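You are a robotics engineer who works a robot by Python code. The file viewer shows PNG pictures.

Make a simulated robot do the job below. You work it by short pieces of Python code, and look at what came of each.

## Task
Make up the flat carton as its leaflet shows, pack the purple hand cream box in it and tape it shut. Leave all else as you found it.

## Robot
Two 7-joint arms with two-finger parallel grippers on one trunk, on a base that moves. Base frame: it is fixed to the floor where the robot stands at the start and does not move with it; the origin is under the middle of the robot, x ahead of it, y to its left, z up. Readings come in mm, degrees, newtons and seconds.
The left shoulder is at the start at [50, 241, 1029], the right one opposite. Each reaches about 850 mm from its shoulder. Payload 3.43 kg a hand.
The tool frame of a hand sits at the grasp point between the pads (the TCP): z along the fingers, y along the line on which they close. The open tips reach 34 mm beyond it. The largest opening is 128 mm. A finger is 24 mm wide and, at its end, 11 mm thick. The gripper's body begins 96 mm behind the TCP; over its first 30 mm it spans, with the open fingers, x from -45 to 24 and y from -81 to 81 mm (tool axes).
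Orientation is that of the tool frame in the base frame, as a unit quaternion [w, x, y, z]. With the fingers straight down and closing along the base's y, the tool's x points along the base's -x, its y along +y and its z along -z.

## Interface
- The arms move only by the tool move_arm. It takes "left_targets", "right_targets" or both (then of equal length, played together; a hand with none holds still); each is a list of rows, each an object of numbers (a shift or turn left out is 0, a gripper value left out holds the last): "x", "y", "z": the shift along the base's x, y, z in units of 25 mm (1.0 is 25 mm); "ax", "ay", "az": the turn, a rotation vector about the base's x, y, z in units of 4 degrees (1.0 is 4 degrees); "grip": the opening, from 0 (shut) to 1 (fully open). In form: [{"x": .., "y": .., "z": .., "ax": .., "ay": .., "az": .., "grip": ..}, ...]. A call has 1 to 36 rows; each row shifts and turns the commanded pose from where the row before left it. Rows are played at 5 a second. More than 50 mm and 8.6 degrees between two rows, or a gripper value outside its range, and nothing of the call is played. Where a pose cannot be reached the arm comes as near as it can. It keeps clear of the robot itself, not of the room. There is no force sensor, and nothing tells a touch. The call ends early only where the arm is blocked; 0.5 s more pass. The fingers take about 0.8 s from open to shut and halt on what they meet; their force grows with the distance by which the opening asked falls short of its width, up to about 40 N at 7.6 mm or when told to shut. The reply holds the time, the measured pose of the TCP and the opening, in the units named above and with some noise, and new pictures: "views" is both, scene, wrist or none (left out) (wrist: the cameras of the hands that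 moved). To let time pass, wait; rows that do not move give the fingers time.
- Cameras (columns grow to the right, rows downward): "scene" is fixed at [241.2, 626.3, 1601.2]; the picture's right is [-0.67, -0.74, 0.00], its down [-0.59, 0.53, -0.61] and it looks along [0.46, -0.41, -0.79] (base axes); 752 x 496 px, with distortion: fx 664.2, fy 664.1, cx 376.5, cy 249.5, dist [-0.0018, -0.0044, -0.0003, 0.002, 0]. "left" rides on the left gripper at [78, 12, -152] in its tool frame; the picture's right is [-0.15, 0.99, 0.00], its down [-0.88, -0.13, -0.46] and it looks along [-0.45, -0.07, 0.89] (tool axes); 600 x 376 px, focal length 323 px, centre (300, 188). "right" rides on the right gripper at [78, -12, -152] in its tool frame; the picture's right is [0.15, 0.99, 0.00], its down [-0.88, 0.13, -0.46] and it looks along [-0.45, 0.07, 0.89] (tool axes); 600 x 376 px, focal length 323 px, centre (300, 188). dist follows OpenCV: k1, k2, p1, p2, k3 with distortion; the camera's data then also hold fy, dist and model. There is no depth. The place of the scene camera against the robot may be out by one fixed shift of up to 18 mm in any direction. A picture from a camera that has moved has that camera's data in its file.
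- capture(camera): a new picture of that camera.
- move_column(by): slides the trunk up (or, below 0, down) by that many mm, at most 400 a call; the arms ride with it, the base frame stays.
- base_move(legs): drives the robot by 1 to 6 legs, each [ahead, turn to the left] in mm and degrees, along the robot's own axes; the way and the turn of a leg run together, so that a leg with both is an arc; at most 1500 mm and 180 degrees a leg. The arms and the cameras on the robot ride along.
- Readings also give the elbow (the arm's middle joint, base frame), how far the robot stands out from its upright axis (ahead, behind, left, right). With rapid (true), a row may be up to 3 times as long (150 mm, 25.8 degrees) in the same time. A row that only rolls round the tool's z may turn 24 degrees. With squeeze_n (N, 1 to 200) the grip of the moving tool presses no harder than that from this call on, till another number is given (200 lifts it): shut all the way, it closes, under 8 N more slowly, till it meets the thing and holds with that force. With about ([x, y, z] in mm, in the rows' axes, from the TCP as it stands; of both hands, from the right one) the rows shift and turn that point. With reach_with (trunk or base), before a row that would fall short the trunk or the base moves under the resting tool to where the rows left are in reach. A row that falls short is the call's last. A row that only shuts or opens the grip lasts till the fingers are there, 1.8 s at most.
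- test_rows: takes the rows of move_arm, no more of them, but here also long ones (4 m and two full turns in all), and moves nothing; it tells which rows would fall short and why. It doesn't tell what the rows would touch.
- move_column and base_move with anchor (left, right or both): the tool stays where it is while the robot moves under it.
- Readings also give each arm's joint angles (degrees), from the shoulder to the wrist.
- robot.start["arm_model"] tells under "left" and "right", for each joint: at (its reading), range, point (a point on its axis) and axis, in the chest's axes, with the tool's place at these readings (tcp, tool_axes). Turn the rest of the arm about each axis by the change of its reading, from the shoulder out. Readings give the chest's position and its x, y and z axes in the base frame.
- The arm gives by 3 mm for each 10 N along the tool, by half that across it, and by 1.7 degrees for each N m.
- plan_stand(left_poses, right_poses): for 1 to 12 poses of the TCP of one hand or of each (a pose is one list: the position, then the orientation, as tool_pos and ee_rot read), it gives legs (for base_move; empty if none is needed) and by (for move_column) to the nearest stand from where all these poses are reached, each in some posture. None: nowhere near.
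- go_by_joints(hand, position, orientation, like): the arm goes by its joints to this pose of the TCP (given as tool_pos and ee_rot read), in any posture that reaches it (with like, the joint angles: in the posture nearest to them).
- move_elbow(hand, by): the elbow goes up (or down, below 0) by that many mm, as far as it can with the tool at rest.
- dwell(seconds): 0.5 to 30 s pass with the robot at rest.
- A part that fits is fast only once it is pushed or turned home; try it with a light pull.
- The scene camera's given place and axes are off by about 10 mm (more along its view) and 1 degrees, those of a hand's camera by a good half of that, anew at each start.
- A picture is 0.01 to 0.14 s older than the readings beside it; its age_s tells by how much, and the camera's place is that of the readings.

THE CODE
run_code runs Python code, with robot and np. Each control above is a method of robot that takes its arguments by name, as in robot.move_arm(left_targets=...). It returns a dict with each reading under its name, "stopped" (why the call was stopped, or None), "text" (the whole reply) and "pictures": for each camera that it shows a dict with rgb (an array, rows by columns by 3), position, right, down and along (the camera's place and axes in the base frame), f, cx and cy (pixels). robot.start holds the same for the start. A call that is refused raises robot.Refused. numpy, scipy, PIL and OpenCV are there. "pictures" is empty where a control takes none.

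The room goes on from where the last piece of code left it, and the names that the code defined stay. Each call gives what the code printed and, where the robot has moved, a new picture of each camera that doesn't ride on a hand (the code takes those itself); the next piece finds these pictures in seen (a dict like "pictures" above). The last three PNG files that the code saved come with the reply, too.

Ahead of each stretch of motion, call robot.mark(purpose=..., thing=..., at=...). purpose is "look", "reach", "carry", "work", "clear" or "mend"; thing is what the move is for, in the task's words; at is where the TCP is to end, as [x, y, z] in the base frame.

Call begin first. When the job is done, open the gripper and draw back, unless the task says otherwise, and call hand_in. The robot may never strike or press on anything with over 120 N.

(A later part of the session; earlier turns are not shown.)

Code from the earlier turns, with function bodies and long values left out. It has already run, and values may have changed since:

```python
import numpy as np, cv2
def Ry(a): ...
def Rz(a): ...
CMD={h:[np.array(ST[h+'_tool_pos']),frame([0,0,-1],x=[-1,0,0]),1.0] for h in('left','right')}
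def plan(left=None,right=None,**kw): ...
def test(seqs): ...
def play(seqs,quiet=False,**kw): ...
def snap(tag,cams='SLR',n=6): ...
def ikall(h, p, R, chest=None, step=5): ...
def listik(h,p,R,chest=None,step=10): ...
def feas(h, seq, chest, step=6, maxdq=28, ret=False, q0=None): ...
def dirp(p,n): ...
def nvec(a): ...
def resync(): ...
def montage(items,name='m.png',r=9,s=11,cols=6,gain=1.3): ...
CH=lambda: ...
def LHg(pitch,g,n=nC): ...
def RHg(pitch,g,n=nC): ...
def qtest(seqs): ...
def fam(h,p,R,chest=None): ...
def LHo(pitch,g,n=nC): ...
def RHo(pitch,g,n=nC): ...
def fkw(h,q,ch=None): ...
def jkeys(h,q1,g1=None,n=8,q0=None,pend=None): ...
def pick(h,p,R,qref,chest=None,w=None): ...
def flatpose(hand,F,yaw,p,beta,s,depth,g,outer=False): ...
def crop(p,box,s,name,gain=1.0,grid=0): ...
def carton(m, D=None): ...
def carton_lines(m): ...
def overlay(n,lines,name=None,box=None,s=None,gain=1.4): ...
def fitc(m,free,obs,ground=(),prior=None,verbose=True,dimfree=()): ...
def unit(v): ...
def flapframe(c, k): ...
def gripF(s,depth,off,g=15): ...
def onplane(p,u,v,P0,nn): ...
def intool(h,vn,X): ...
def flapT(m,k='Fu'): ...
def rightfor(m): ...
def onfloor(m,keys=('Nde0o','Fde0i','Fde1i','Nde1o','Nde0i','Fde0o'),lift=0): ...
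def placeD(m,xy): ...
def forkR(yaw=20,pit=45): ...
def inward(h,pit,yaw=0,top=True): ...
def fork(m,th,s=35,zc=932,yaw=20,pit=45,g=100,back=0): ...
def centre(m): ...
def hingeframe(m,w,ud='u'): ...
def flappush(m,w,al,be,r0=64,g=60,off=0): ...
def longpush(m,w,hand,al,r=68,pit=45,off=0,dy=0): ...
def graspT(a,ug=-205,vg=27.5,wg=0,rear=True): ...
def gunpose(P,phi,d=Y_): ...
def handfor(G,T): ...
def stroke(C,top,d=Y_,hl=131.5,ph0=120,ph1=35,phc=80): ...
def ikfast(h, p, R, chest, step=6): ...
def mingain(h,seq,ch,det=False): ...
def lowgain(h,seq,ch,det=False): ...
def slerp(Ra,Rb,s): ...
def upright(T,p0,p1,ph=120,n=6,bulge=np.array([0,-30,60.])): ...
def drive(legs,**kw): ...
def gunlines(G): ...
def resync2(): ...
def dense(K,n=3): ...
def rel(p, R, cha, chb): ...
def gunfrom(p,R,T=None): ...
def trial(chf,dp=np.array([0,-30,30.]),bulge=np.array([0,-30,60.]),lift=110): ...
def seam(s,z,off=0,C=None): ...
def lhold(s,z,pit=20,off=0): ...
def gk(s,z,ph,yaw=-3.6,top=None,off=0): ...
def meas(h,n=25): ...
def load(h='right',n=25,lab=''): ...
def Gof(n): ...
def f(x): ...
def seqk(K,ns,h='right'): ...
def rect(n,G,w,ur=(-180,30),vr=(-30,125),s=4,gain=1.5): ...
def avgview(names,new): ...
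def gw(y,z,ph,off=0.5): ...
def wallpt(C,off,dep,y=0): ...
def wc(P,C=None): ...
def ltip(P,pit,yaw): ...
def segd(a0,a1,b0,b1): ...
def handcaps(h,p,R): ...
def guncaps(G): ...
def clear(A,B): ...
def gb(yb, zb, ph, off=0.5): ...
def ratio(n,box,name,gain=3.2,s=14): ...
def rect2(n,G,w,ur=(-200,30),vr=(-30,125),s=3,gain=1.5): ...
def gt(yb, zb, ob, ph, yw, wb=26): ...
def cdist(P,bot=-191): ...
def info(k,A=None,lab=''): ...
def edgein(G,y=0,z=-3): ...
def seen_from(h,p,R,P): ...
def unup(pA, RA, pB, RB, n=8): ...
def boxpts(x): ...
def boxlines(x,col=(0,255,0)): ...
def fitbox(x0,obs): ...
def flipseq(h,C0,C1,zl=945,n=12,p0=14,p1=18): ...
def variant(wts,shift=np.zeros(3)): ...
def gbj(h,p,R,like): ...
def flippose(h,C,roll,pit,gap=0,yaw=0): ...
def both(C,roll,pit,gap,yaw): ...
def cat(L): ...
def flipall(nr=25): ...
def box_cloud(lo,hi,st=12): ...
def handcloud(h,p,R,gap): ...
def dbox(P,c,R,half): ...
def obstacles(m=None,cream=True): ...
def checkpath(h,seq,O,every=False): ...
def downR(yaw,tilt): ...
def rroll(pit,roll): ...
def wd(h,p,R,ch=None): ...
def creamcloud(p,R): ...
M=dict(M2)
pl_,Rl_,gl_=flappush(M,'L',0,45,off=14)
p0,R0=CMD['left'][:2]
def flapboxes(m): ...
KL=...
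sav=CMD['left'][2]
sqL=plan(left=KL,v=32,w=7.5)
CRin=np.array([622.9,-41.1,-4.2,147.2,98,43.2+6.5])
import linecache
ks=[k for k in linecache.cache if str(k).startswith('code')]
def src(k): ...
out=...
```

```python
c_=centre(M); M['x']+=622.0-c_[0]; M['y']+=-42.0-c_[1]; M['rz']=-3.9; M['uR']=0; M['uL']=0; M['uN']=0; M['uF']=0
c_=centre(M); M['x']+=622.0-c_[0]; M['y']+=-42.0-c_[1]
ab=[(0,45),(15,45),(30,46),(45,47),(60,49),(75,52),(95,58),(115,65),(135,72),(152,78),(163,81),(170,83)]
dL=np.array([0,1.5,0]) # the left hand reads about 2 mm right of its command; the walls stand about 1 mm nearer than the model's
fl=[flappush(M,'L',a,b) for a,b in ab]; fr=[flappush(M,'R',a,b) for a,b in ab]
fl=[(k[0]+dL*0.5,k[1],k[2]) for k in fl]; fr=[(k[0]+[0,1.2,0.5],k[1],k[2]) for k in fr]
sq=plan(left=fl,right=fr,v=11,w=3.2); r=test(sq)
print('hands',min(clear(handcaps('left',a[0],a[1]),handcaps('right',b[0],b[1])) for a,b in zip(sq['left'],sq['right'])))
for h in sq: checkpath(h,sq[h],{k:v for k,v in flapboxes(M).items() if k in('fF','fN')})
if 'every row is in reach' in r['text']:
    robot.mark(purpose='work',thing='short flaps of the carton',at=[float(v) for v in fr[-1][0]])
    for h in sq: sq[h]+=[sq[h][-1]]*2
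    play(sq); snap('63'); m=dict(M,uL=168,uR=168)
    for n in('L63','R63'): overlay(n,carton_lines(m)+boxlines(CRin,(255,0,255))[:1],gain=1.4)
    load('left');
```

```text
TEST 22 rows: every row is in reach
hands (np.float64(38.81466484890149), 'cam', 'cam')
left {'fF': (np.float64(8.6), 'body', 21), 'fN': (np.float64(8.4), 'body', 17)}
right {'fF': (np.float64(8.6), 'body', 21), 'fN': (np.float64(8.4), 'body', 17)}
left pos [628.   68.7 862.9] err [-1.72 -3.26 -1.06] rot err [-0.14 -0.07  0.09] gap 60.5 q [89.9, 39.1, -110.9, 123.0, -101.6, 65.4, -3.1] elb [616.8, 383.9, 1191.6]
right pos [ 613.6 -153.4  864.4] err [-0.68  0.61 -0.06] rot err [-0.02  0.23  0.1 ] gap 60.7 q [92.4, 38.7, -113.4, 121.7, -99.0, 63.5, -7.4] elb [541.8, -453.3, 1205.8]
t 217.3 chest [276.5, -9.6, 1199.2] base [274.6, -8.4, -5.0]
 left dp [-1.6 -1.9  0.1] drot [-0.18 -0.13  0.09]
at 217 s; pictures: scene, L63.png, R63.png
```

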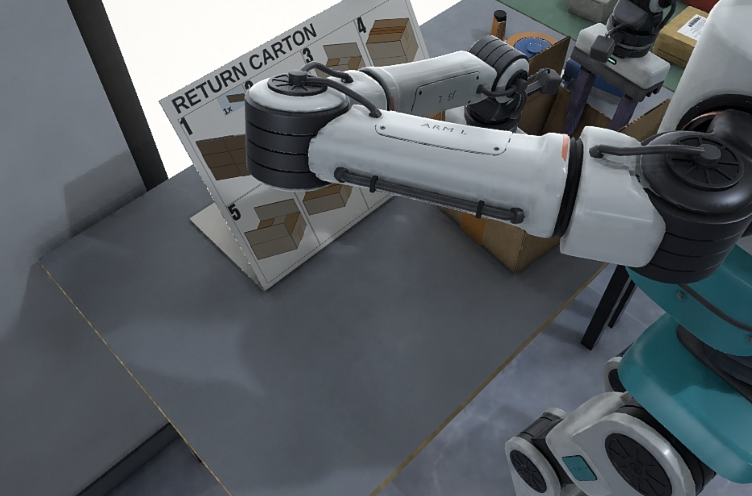

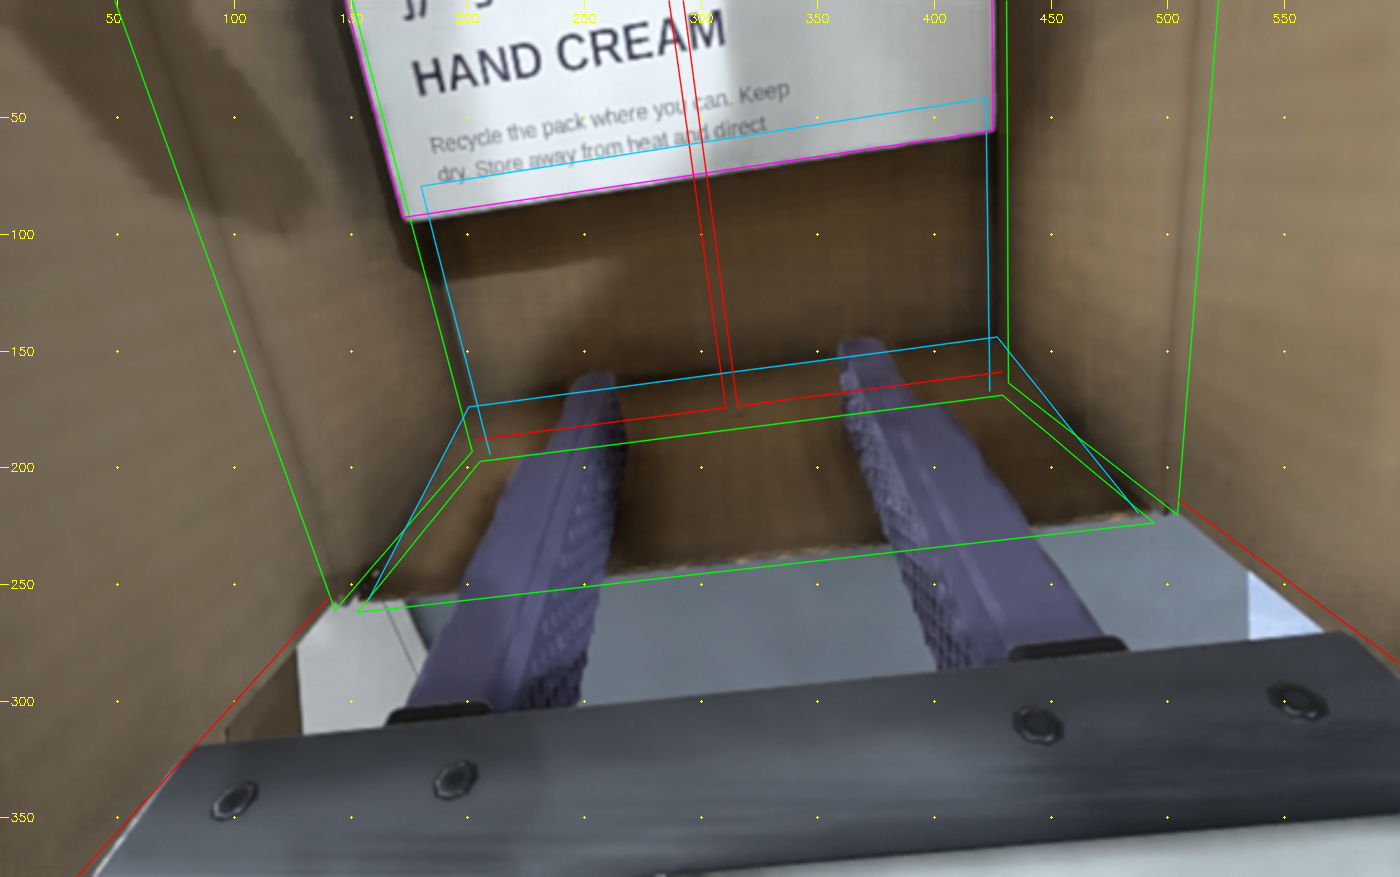

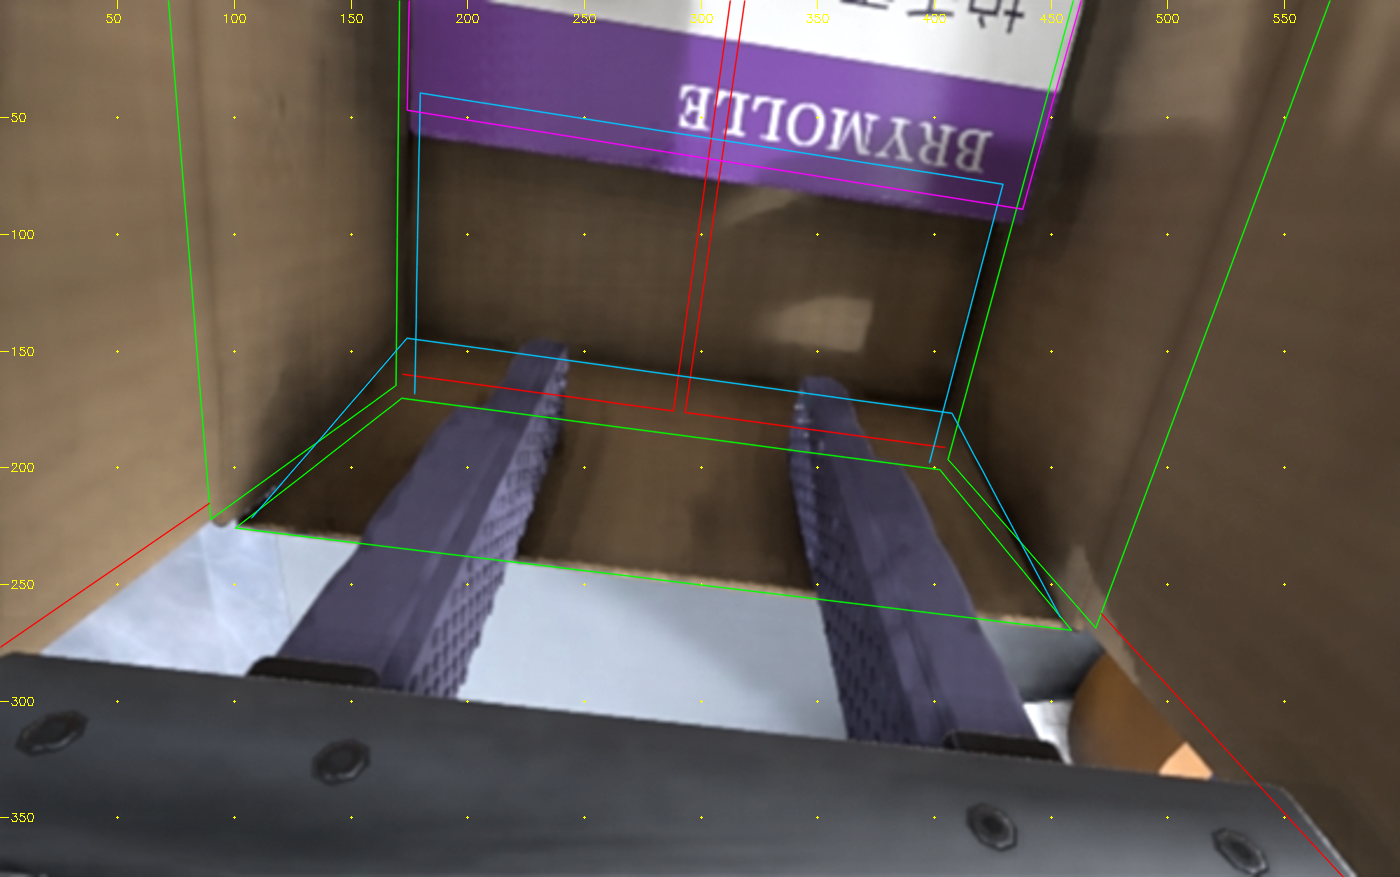

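```python
ab=[(150,77),(125,68),(100,59),(75,52)]
fl=[flappush(M,'L',a,b) for a,b in ab]; fr=[flappush(M,'R',a,b) for a,b in ab]
pL=longpush(M,'N','left',0,off=12); pR=longpush(M,'F','right',0,off=12); print(pL[0],pR[0])
cc=centre(M); Rc_=Rz(M['rz']); W_=lambda x,y,z:np.r_[cc[:2],0]+Rc_@[x,y,0]+[0,0,z]
fl+=[(W_(-20,76,1002),pL[1],0.15),(W_(-78,40,1026),pL[1],0),(pL[0]+Rc_@[0,6,28],pL[1],0),pL]
fr+=[(W_(20,-76,1002),pR[1],0.15),(W_(78,-40,1026),pR[1],0),(pR[0]+Rc_@[0,-6,28],pR[1],0),pR]
als=[0,12,25,40,55,70,82,91]
gl=[longpush(M,'N','left',a) for a in als]; gr=[longpush(M,'F','right',a) for a in als]
r=test(plan(left=fl+gl,right=fr+gr))
sq=plan(left=fl,right=fr,v=18,w=4.5)
OB={k:v for k,v in flapboxes(M).items() if k in('fF','fN')}; OB['leaf']=obstacles()['leaf']
for h in sq: checkpath(h,sq[h],OB)
print('hands',min(clear(handcaps('left',a[0],a[1]),handcaps('right',b[0],b[1])) for a,b in zip(sq['left'],sq['right'])))
```

```text
[508.4  -24.87 983.23] [735.6  -59.13 983.23]
TEST 22 rows: left hand would fall short: row 13, 14, 15 (row 13: joint 4 at its end (1 is at the shoulder); short by 9.0 mm and 0.0 degrees; another posture of the arm reaches the last pose; with reach_with the robot looks for a place from which the rows are in reach)
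left {'fF': (np.float64(8.5), 'body', 2), 'fN': (np.float64(8.5), 'body', 1), 'leaf': (np.float64(111.0), 'fing', 0)}
right {'fF': (np.float64(8.5), 'body', 2), 'fN': (np.float64(8.4), 'body', 0), 'leaf': (np.float64(108.9), 'fing', 21)}
hands (np.float64(40.338332529186104), 'cam', 'cam')
at 217 s; pictures: scene
```

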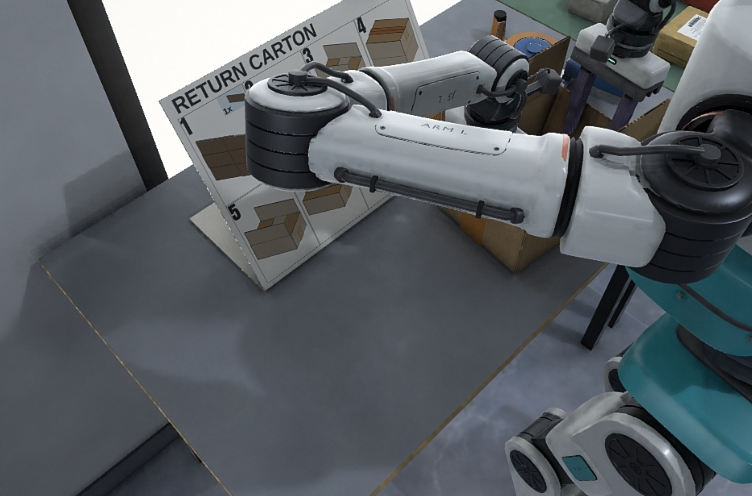

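```python
ab=[(150,77),(125,70),(100,66),(75,64)]
fl=[flappush(M,'L',a,b) for a,b in ab]; fr=[flappush(M,'R',a,b) for a,b in [(150,77),(125,68),(100,59),(75,52)]]
pL=longpush(M,'N','left',0,off=10,pit=64,dy=-25); pR=longpush(M,'F','right',0,off=10,dy=-10); print(pL[0],pR[0],wd('left',*pL[:2]))
fl+=[(W_(-20,48,1004),pL[1],0.15),(W_(-78,8,1028),pL[1],0),(pL[0]+Rc_@[0,4,28],pL[1],0),pL]
fr+=[(W_(20,-84,1002),pR[1],0.15),(W_(78,-52,1026),pR[1],0),(pR[0]+Rc_@[0,-6,28],pR[1],0),pR]
als=[0,12,25,40,55,70,82,91]; pits=[64,62,59,55,51,48,46,45]; dys=[-25,-24,-22,-19,-16,-13,-11,-10]
gl=[longpush(M,'N','left',a,pit=b,dy=d) for a,b,d in zip(als,pits,dys)]; gr=[longpush(M,'F','right',a,dy=-10) for a in als]
full=plan(left=fl+gl,right=fr+gr,v=18,w=4.5); r=test(full)
print([round(wd('left',s[0],s[1])) for s in full['left']])
sq=plan(left=fl,right=fr,v=18,w=4.5)
for h in sq: checkpath(h,sq[h],OB)
print('hands',min(clear(handcaps('left',a[0],a[1]),handcaps('right',b[0],b[1])) for a,b in zip(full['left'],full['right'])))
ch=CH(); C=handcloud('left',pL[0],pL[1],0); print({k:((v-ch[:3])@Rz(ch[3]))[:,0].min().round() for k,v in C.items()})
```

```text
[507.92 -61.36 986.52] [732.92 -68.97 983.23] 249.18151340740457
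TEST 29 rows: every row is in reach
[326, 324, 321, 317, 314, 311, 307, 303, 300, 297, 294, 291, 288, 282, 272, 264, 257, 251, 248, 248, 249, 258, 263, 267, 273, 280, 288, 294, 296]
left {'fF': (np.float64(8.5), 'body', 2), 'fN': (np.float64(8.5), 'body', 1), 'leaf': (np.float64(111.0), 'fing', 0)}
right {'fF': (np.float64(8.5), 'body', 2), 'fN': (np.float64(8.4), 'body', 0), 'leaf': (np.float64(112.7), 'fing', 22)}
hands (np.float64(22.01060830543146), 'fing', 'fing')
{'fing': np.float64(217.0), 'body': np.float64(152.0), 'cam': np.float64(198.0), 'wr': np.float64(181.0)}
at 217 s; pictures: scene
```

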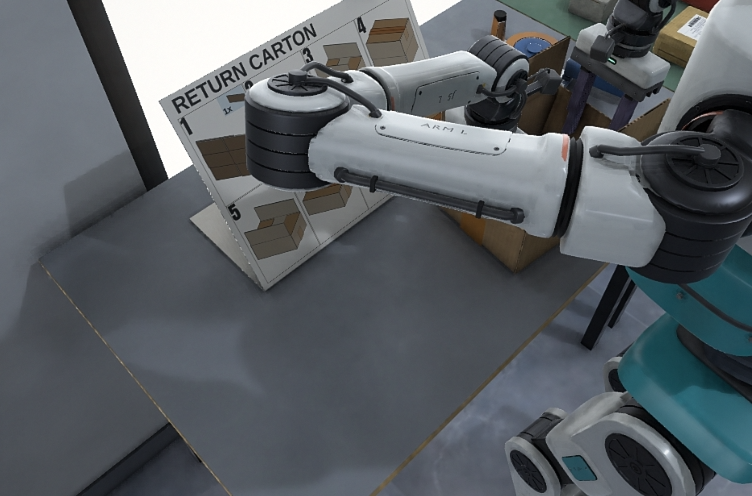

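```python
def leanfw(k,deg):
    tip=k[0]+34*k[1][:,2]; Rr=Rc_@Ry(deg)@Rc_.T; R=Rr@k[1]; return tip-34*R[:,2],R,k[2]
pL=leanfw(longpush(M,'N','left',0,off=13,pit=64,dy=-25),10)
fl=[flappush(M,'L',a,b) for a,b in ab]
fl+=[(W_(-18,48,1004),slerp(fl[-1][1],pL[1],0.3),0.15),(W_(-74,8,1028),slerp(fl[-1][1],pL[1],0.8),0),(pL[0]+Rc_@[-1,4,28],pL[1],0),pL]
leans=[10,9,7,5,3,1,0,0]
gl=[leanfw(longpush(M,'N','left',a,pit=b,dy=d,off=o),l) for a,b,d,l,o in zip(als,pits,dys,leans,[3,0,0,0,0,0,0,0])]
full=plan(left=fl+gl,right=fr+gr,v=18,w=4.5); r=test(full)
sq=plan(left=fl,right=fr,v=18,w=4.5)
for h in sq: checkpath(h,sq[h][6:],OB)
C=handcloud('left',pL[0],pL[1],0); print({k:((v-ch[:3])@Rz(ch[3]))[:,0].min().round() for k,v in C.items()})
if 'every row is in reach' in r['text']:
    robot.mark(purpose='reach',thing='long flaps of the carton',at=[float(v) for v in pR[0]])
    play(sq); snap('64'); m=dict(M,uL=90,uR=90)
    for n in('L64','R64'): overlay(n,carton_lines(m),gain=1.3)
    overlay('S64',carton_lines(m),box=(400,0,752,300))
```

```text
TEST 29 rows: every row is in reach
left {'fF': (np.float64(27.1), 'body', 0), 'fN': (np.float64(8.9), 'fing', 16), 'leaf': (np.float64(137.8), 'fing', 0)}
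right {'fF': (np.float64(9.0), 'fing', 14), 'fN': (np.float64(27.2), 'body', 0), 'leaf': (np.float64(112.7), 'fing', 16)}
{'fing': np.float64(220.0), 'body': np.float64(168.0), 'cam': np.float64(226.0), 'wr': np.float64(208.0)}
left pos [510.8 -62.5 985.5] err [ 0.58 -0.99 -0.56] rot err [-0.12 -0.35  0.17] gap 0.0 q [99.4, 26.7, -99.2, 133.3, -86.0, 53.0, 18.6] elb [639.9, 324.4, 1243.0]
right pos [733.1 -67.7 982.7] err [ 0.18  1.27 -0.53] rot err [-0.24  0.42 -0.05] gap 0.1 q [86.9, 41.3, -94.7, 100.2, -63.0, 48.0, -45.3] elb [532.9, -464.3, 1183.9]
t 222.3 chest [275.5, -10.0, 1198.8] base [274.7, -8.4, -5.0]
at 222 s; pictures: scene, L64.png, R64.png, S64.png
```

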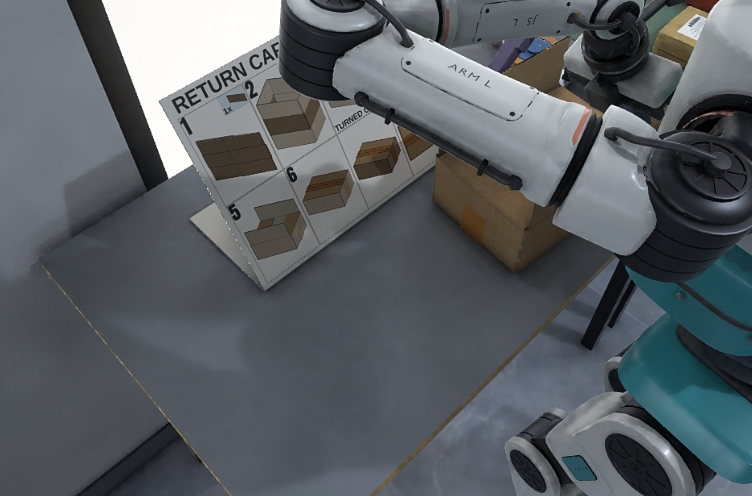

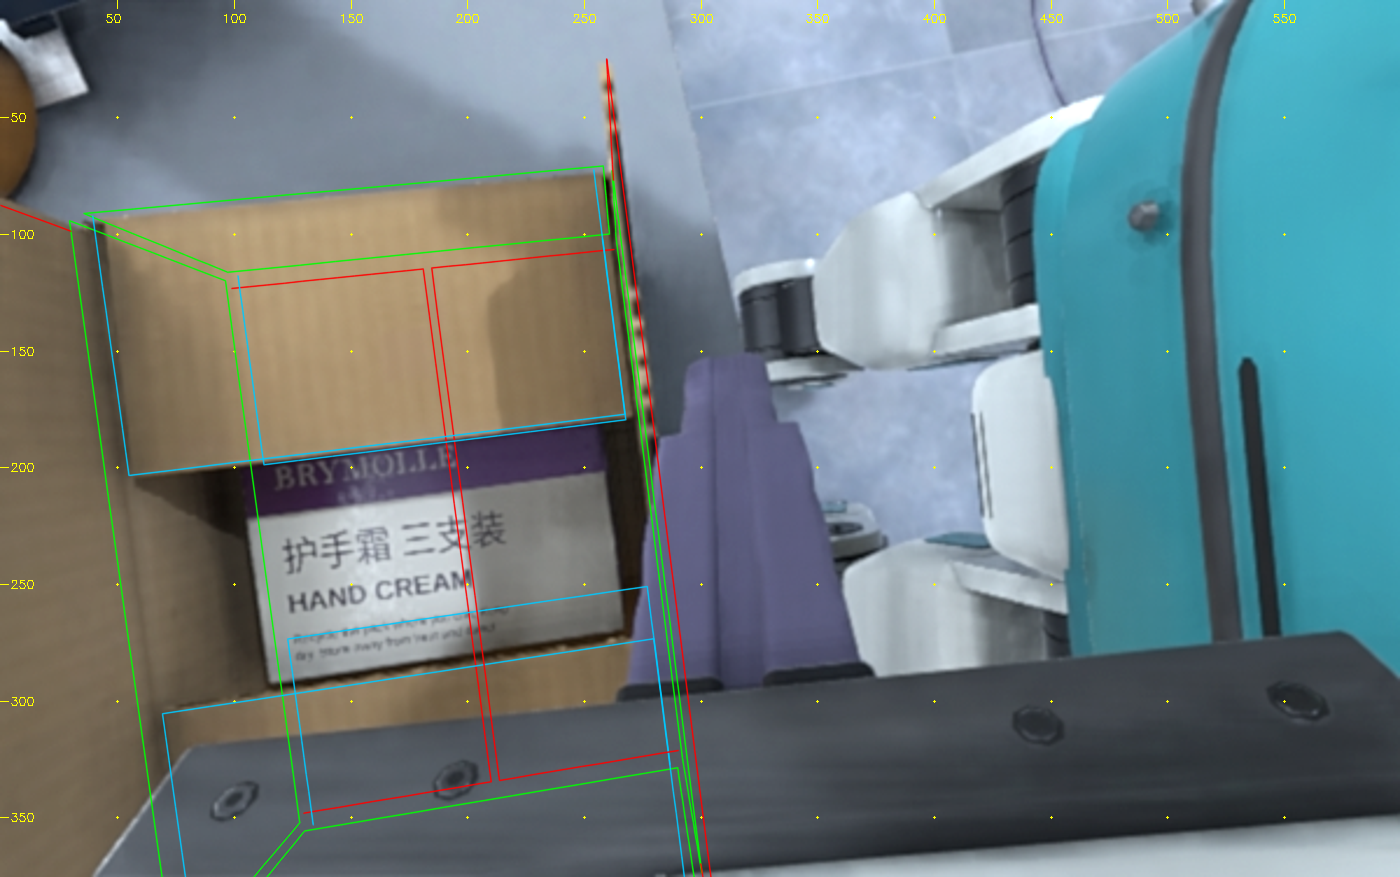

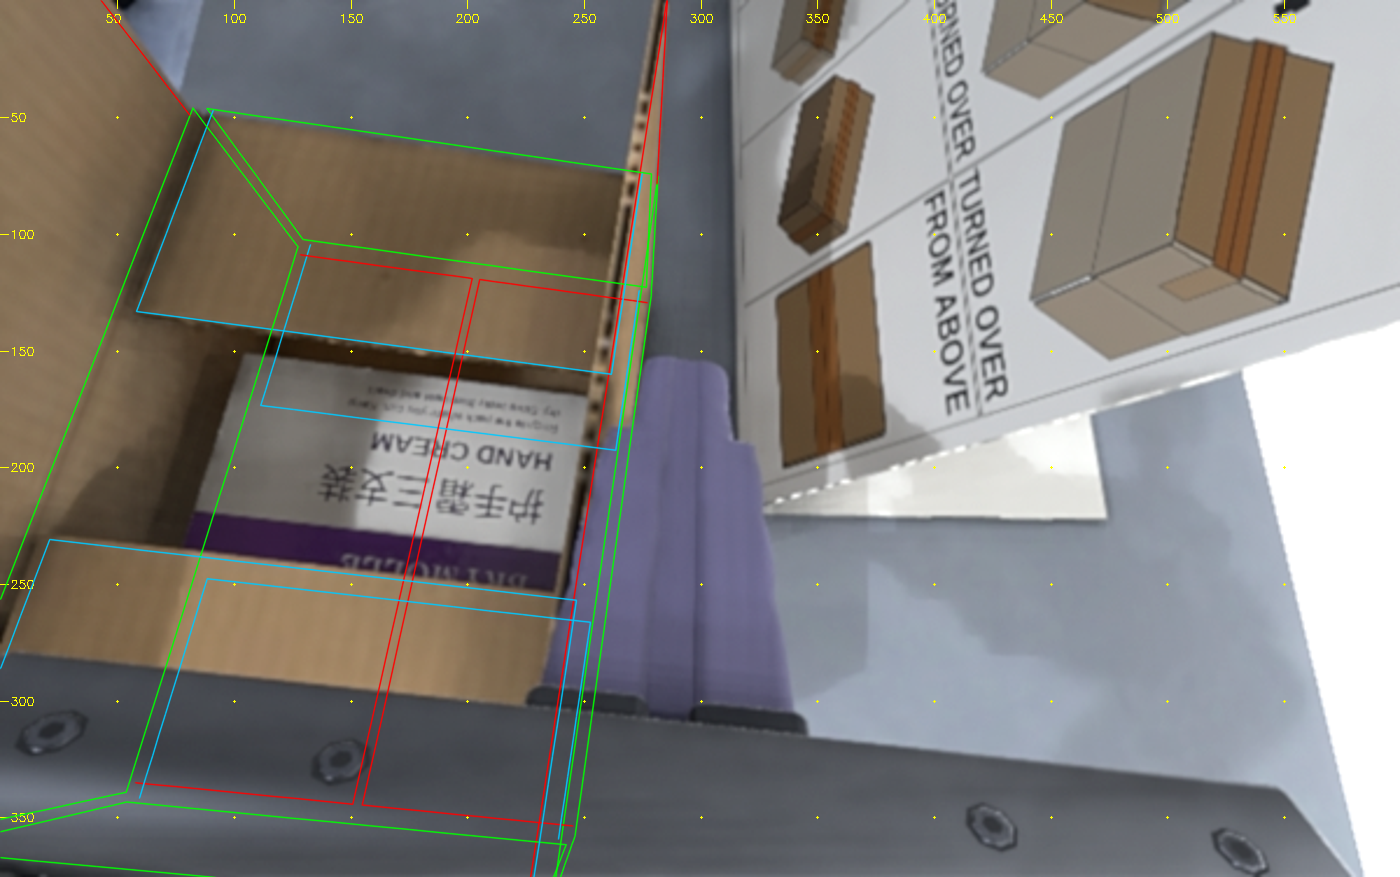

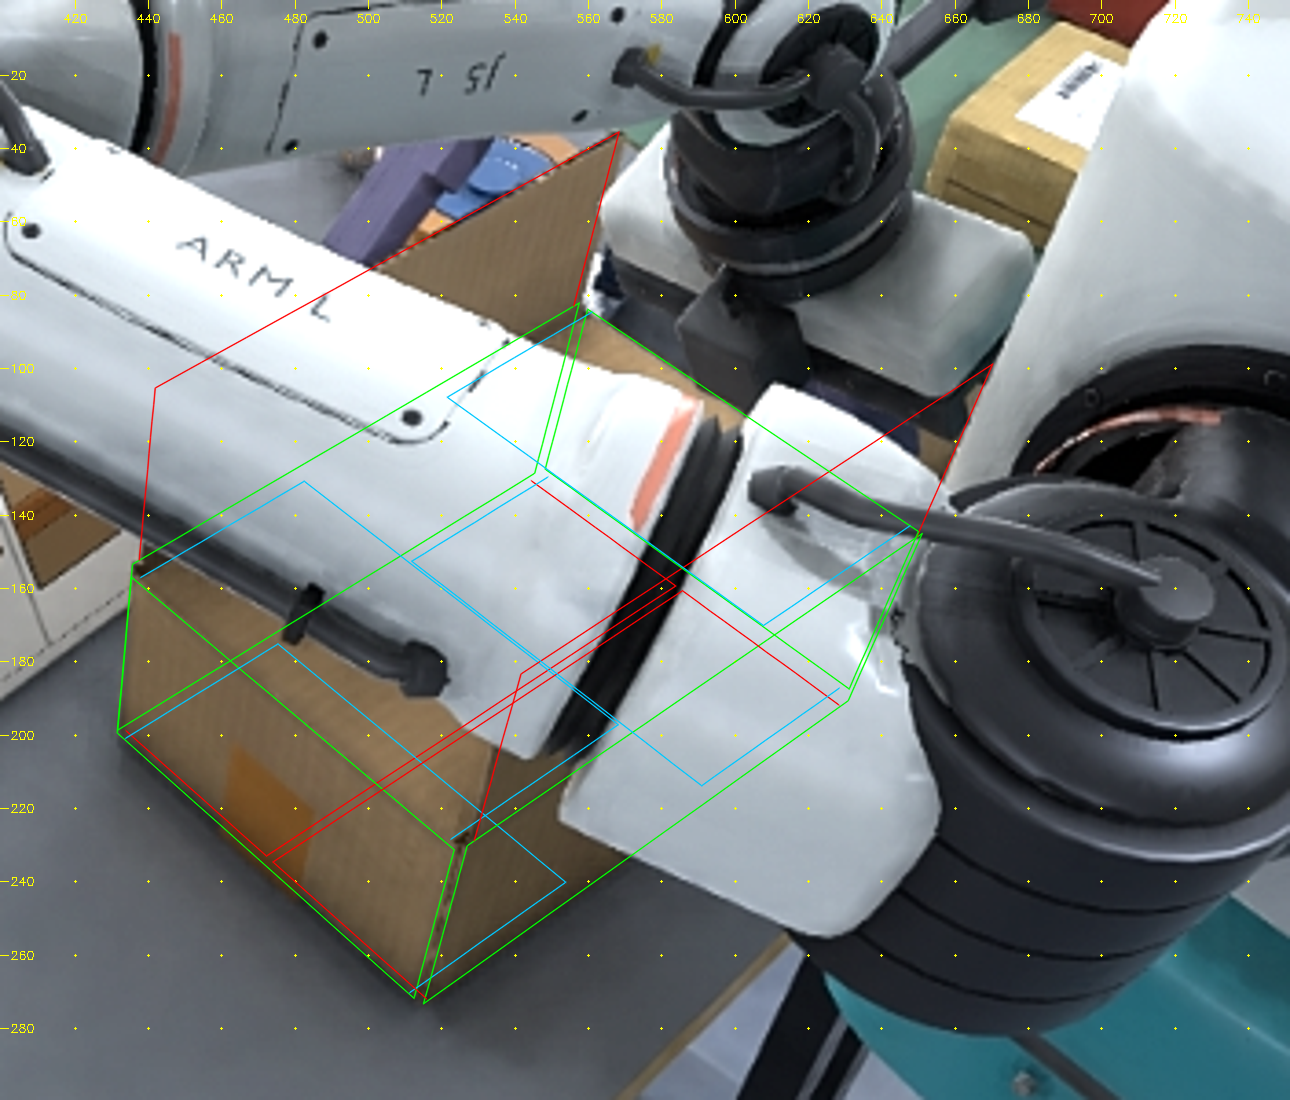

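```python
M.update(uL=90,uR=90)
sq=plan(left=gl,right=gr,v=9.5)
r=test(sq)
if 'every row is in reach' in r['text']:
    robot.mark(purpose='work',thing='long flaps of the carton',at=[float(v) for v in gr[-1][0]])
    play(sq); snap('65'); m=dict(M,uF=90,uN=90)
    for n in('L65','R65'): overlay(n,carton_lines(m),gain=1.3)
    overlay('S65',carton_lines(m),box=(400,0,752,300))
    for h in('left','right'):
        p,R=meas(h); print(h,(p-CMD[h][0]).round(1),'tip low edge z',(p+34*R[:,2]-12*R[:,0]).round(1))
```

```text
TEST 15 rows: every row is in reach
left pos [587.1 -44.  917.7] err [-1.95 -3.61  2.16] rot err [-0.56 -0.32 -0.08] gap 0.0 q [80.5, 45.8, -106.7, 129.1, -107.8, 30.9, -4.0] elb [588.4, 414.6, 1159.4]
right pos [653.7 -62.2 918.8] err [0.11 1.37 3.26] rot err [ 0.34  0.17 -0.14] gap 0.1 q [81.6, 46.9, -103.7, 115.4, -77.9, 34.1, -36.3] elb [508.0, -487.0, 1165.5]
t 225.7 chest [275.5, -9.1, 1204.0] base [274.6, -8.5, -5.0]
left [ 0.2 -3.2  2.4] tip low edge z [588.3 -59.5 885.5]
right [-0.3 -1.1  1.2] tip low edge z [654.2 -48.9 884.3]
at 226 s; pictures: scene, L65.png, R65.png, S65.png
```

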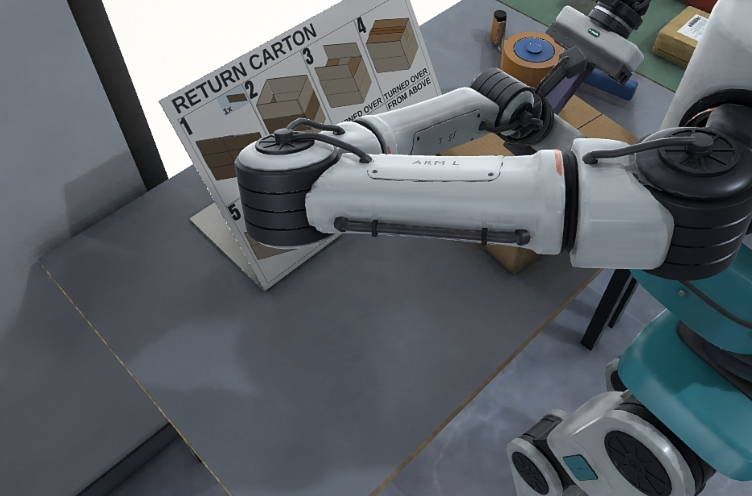

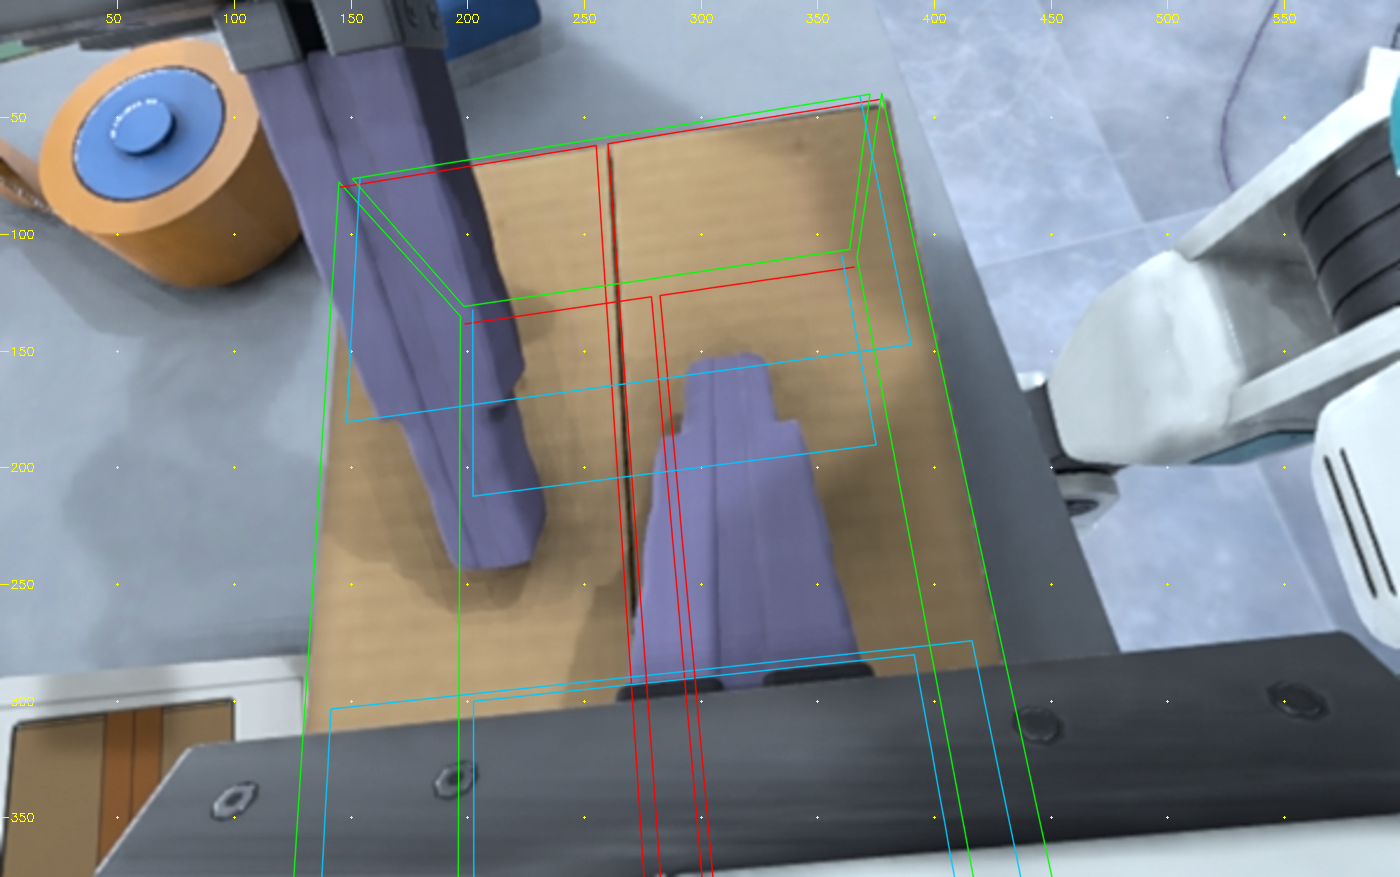

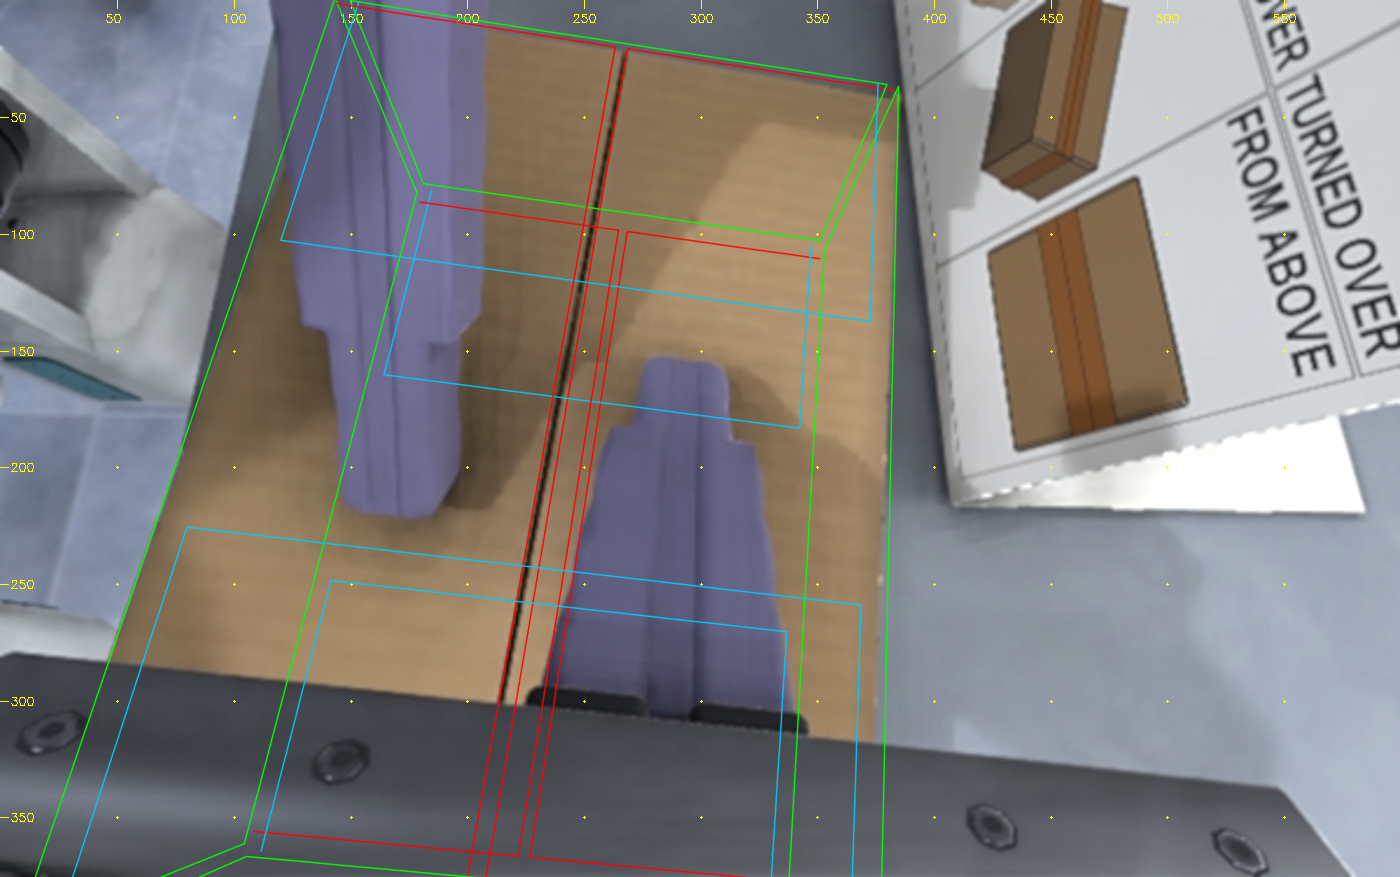

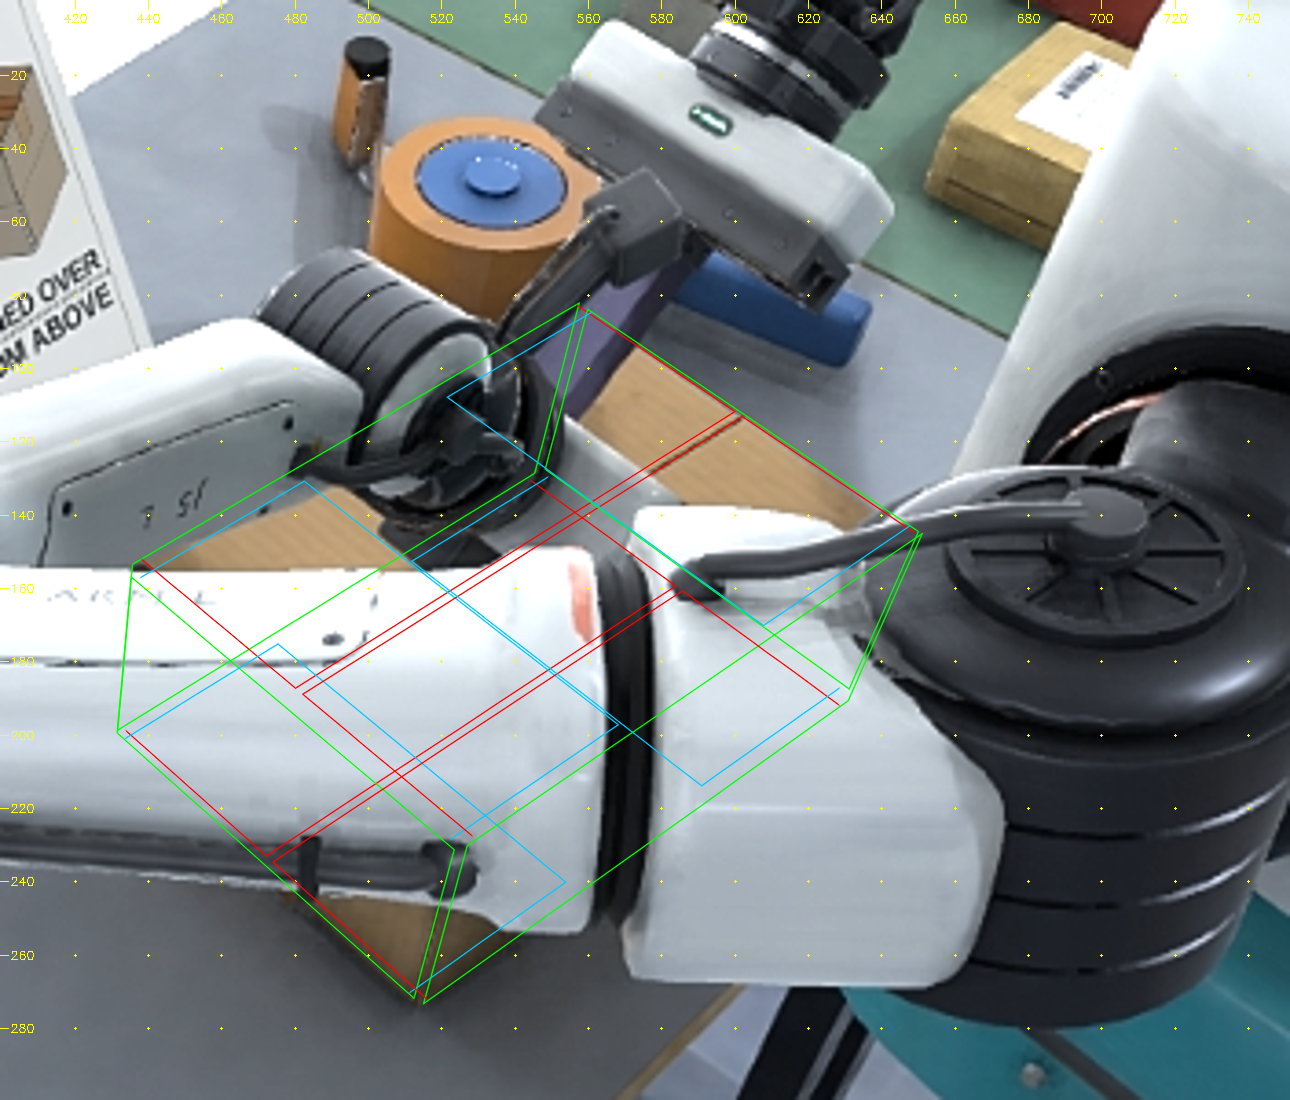

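```python
out=''
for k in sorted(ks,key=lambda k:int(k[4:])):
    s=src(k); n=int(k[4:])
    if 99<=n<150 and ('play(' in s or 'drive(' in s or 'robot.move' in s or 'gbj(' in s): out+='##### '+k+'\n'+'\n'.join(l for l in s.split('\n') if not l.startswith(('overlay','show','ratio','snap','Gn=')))
print(len(out)); print(out[:15500])
```

```text
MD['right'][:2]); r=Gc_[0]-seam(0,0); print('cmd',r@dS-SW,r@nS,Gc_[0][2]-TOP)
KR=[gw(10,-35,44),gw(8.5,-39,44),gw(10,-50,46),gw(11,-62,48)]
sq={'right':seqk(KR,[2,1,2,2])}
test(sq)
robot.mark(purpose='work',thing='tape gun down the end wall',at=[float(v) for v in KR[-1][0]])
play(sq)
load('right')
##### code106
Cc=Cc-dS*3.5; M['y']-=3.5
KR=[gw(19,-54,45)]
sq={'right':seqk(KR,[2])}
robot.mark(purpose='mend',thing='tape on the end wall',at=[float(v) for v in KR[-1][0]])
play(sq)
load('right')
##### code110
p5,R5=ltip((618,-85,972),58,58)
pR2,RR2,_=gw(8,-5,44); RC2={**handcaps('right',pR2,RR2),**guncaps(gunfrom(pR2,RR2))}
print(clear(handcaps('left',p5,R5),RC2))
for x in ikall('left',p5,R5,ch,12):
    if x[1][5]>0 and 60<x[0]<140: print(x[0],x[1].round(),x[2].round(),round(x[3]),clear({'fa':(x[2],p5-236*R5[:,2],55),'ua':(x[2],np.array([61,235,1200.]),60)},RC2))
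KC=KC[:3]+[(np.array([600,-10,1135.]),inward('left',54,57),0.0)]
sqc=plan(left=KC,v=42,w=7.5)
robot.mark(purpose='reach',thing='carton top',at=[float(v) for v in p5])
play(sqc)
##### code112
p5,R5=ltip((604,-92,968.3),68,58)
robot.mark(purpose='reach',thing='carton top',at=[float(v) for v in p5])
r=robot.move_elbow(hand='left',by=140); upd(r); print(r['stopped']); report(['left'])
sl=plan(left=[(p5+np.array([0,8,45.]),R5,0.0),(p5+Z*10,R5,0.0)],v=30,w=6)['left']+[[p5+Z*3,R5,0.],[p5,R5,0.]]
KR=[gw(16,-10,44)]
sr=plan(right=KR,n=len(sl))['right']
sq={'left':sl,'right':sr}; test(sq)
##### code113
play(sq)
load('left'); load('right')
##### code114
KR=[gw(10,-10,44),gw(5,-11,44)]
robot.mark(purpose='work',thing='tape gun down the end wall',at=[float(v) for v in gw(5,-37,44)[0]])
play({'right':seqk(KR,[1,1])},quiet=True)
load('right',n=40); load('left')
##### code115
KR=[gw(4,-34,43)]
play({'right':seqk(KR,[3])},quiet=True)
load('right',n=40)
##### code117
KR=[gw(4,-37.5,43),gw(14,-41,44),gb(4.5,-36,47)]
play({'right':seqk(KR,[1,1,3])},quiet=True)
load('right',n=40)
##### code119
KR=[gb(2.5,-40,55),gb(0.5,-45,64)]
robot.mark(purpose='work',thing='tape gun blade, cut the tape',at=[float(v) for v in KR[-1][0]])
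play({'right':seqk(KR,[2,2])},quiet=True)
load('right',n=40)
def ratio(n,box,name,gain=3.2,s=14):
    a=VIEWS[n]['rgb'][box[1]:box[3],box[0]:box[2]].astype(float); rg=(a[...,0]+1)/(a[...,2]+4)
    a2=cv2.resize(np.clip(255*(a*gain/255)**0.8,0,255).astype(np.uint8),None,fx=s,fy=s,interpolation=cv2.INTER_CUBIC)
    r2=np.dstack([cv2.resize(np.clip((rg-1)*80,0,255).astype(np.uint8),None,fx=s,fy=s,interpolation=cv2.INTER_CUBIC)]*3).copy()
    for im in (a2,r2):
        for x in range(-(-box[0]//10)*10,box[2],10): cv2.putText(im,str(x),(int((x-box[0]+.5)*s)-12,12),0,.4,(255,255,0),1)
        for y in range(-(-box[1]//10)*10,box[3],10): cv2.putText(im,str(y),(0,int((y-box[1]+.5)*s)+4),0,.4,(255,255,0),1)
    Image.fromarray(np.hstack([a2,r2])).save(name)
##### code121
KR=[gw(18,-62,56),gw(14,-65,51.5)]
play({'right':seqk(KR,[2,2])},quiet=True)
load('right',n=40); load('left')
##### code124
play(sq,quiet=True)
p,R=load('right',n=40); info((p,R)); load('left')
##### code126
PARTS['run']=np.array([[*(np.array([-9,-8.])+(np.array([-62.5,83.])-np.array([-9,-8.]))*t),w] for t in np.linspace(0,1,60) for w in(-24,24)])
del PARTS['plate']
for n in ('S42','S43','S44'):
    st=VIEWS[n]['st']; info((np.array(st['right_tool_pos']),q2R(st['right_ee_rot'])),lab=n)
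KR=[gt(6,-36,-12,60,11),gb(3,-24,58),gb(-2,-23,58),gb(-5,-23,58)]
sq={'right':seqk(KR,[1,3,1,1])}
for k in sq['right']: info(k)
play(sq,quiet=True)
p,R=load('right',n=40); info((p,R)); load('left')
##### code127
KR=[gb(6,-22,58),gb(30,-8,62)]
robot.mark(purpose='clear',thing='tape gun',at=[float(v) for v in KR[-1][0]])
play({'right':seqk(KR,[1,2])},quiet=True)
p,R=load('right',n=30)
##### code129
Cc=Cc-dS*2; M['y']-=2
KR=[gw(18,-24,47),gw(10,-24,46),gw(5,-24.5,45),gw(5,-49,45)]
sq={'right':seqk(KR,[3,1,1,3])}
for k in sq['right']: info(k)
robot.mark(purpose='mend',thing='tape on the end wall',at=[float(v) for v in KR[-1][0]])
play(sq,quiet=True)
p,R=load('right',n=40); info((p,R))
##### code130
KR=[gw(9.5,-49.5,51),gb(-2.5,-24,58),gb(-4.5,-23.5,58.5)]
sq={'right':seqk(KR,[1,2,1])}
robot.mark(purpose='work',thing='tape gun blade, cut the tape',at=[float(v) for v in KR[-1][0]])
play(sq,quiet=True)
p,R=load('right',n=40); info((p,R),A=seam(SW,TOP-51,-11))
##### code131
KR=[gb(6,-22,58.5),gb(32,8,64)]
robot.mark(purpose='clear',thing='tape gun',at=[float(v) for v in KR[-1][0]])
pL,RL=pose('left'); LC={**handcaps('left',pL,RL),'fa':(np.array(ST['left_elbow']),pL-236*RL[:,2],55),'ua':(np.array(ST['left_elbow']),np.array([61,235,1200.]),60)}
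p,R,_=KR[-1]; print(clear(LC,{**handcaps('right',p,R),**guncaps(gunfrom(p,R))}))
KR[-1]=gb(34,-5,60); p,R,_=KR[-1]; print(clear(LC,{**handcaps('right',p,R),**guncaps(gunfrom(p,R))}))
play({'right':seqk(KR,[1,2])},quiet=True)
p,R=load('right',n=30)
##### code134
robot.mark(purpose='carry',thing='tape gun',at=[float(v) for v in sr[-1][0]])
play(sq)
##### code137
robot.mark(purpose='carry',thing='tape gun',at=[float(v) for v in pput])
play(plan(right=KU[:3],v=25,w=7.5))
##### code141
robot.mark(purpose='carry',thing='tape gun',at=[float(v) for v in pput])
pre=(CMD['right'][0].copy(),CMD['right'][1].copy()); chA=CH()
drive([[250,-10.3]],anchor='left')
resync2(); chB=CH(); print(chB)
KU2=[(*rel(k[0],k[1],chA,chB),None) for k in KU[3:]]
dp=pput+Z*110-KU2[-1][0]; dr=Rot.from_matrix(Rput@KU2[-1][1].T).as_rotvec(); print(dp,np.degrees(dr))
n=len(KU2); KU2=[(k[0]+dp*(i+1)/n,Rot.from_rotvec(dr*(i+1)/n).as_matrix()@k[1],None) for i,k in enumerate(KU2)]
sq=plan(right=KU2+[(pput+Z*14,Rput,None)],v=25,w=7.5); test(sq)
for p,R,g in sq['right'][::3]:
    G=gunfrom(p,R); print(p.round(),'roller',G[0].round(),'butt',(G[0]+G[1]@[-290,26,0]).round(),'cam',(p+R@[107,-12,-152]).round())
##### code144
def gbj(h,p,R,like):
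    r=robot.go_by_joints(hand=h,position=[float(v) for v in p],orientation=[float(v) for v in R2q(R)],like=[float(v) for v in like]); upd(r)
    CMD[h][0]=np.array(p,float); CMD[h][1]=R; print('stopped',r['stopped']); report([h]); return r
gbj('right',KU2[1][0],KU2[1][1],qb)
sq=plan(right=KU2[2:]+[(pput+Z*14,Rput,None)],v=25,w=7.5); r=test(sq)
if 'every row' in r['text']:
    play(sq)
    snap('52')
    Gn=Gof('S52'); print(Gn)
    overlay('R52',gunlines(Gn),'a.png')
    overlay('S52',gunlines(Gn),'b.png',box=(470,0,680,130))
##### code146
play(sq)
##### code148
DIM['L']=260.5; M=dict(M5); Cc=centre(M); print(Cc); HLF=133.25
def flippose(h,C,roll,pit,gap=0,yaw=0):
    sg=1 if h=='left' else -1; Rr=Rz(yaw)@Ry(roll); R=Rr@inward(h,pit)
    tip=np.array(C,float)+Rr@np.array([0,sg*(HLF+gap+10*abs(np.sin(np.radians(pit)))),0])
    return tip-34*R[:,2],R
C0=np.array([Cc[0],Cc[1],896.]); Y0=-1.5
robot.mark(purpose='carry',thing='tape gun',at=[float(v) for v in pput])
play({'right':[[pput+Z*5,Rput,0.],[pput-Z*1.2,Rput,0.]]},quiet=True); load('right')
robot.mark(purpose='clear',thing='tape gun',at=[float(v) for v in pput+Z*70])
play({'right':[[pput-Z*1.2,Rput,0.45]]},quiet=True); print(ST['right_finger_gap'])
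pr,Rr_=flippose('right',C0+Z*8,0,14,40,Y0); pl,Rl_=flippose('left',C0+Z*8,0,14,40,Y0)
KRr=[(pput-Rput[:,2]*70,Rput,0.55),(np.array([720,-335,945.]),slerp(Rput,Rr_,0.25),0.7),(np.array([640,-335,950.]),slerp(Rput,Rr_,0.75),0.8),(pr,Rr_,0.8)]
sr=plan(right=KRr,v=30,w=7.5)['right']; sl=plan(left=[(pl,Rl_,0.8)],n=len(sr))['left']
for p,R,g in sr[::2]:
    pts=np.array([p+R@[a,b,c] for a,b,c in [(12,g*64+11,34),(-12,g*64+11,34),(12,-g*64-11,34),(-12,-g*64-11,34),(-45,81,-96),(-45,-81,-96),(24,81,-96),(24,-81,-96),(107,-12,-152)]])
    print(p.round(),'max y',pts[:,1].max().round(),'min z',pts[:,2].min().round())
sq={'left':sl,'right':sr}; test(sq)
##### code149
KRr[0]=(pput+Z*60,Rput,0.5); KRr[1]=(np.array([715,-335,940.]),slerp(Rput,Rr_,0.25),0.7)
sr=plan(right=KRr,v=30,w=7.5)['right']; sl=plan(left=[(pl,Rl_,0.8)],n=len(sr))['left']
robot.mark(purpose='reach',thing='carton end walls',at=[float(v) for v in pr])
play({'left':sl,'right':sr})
at 226 s; pictures: none, as the robot has not moved
```

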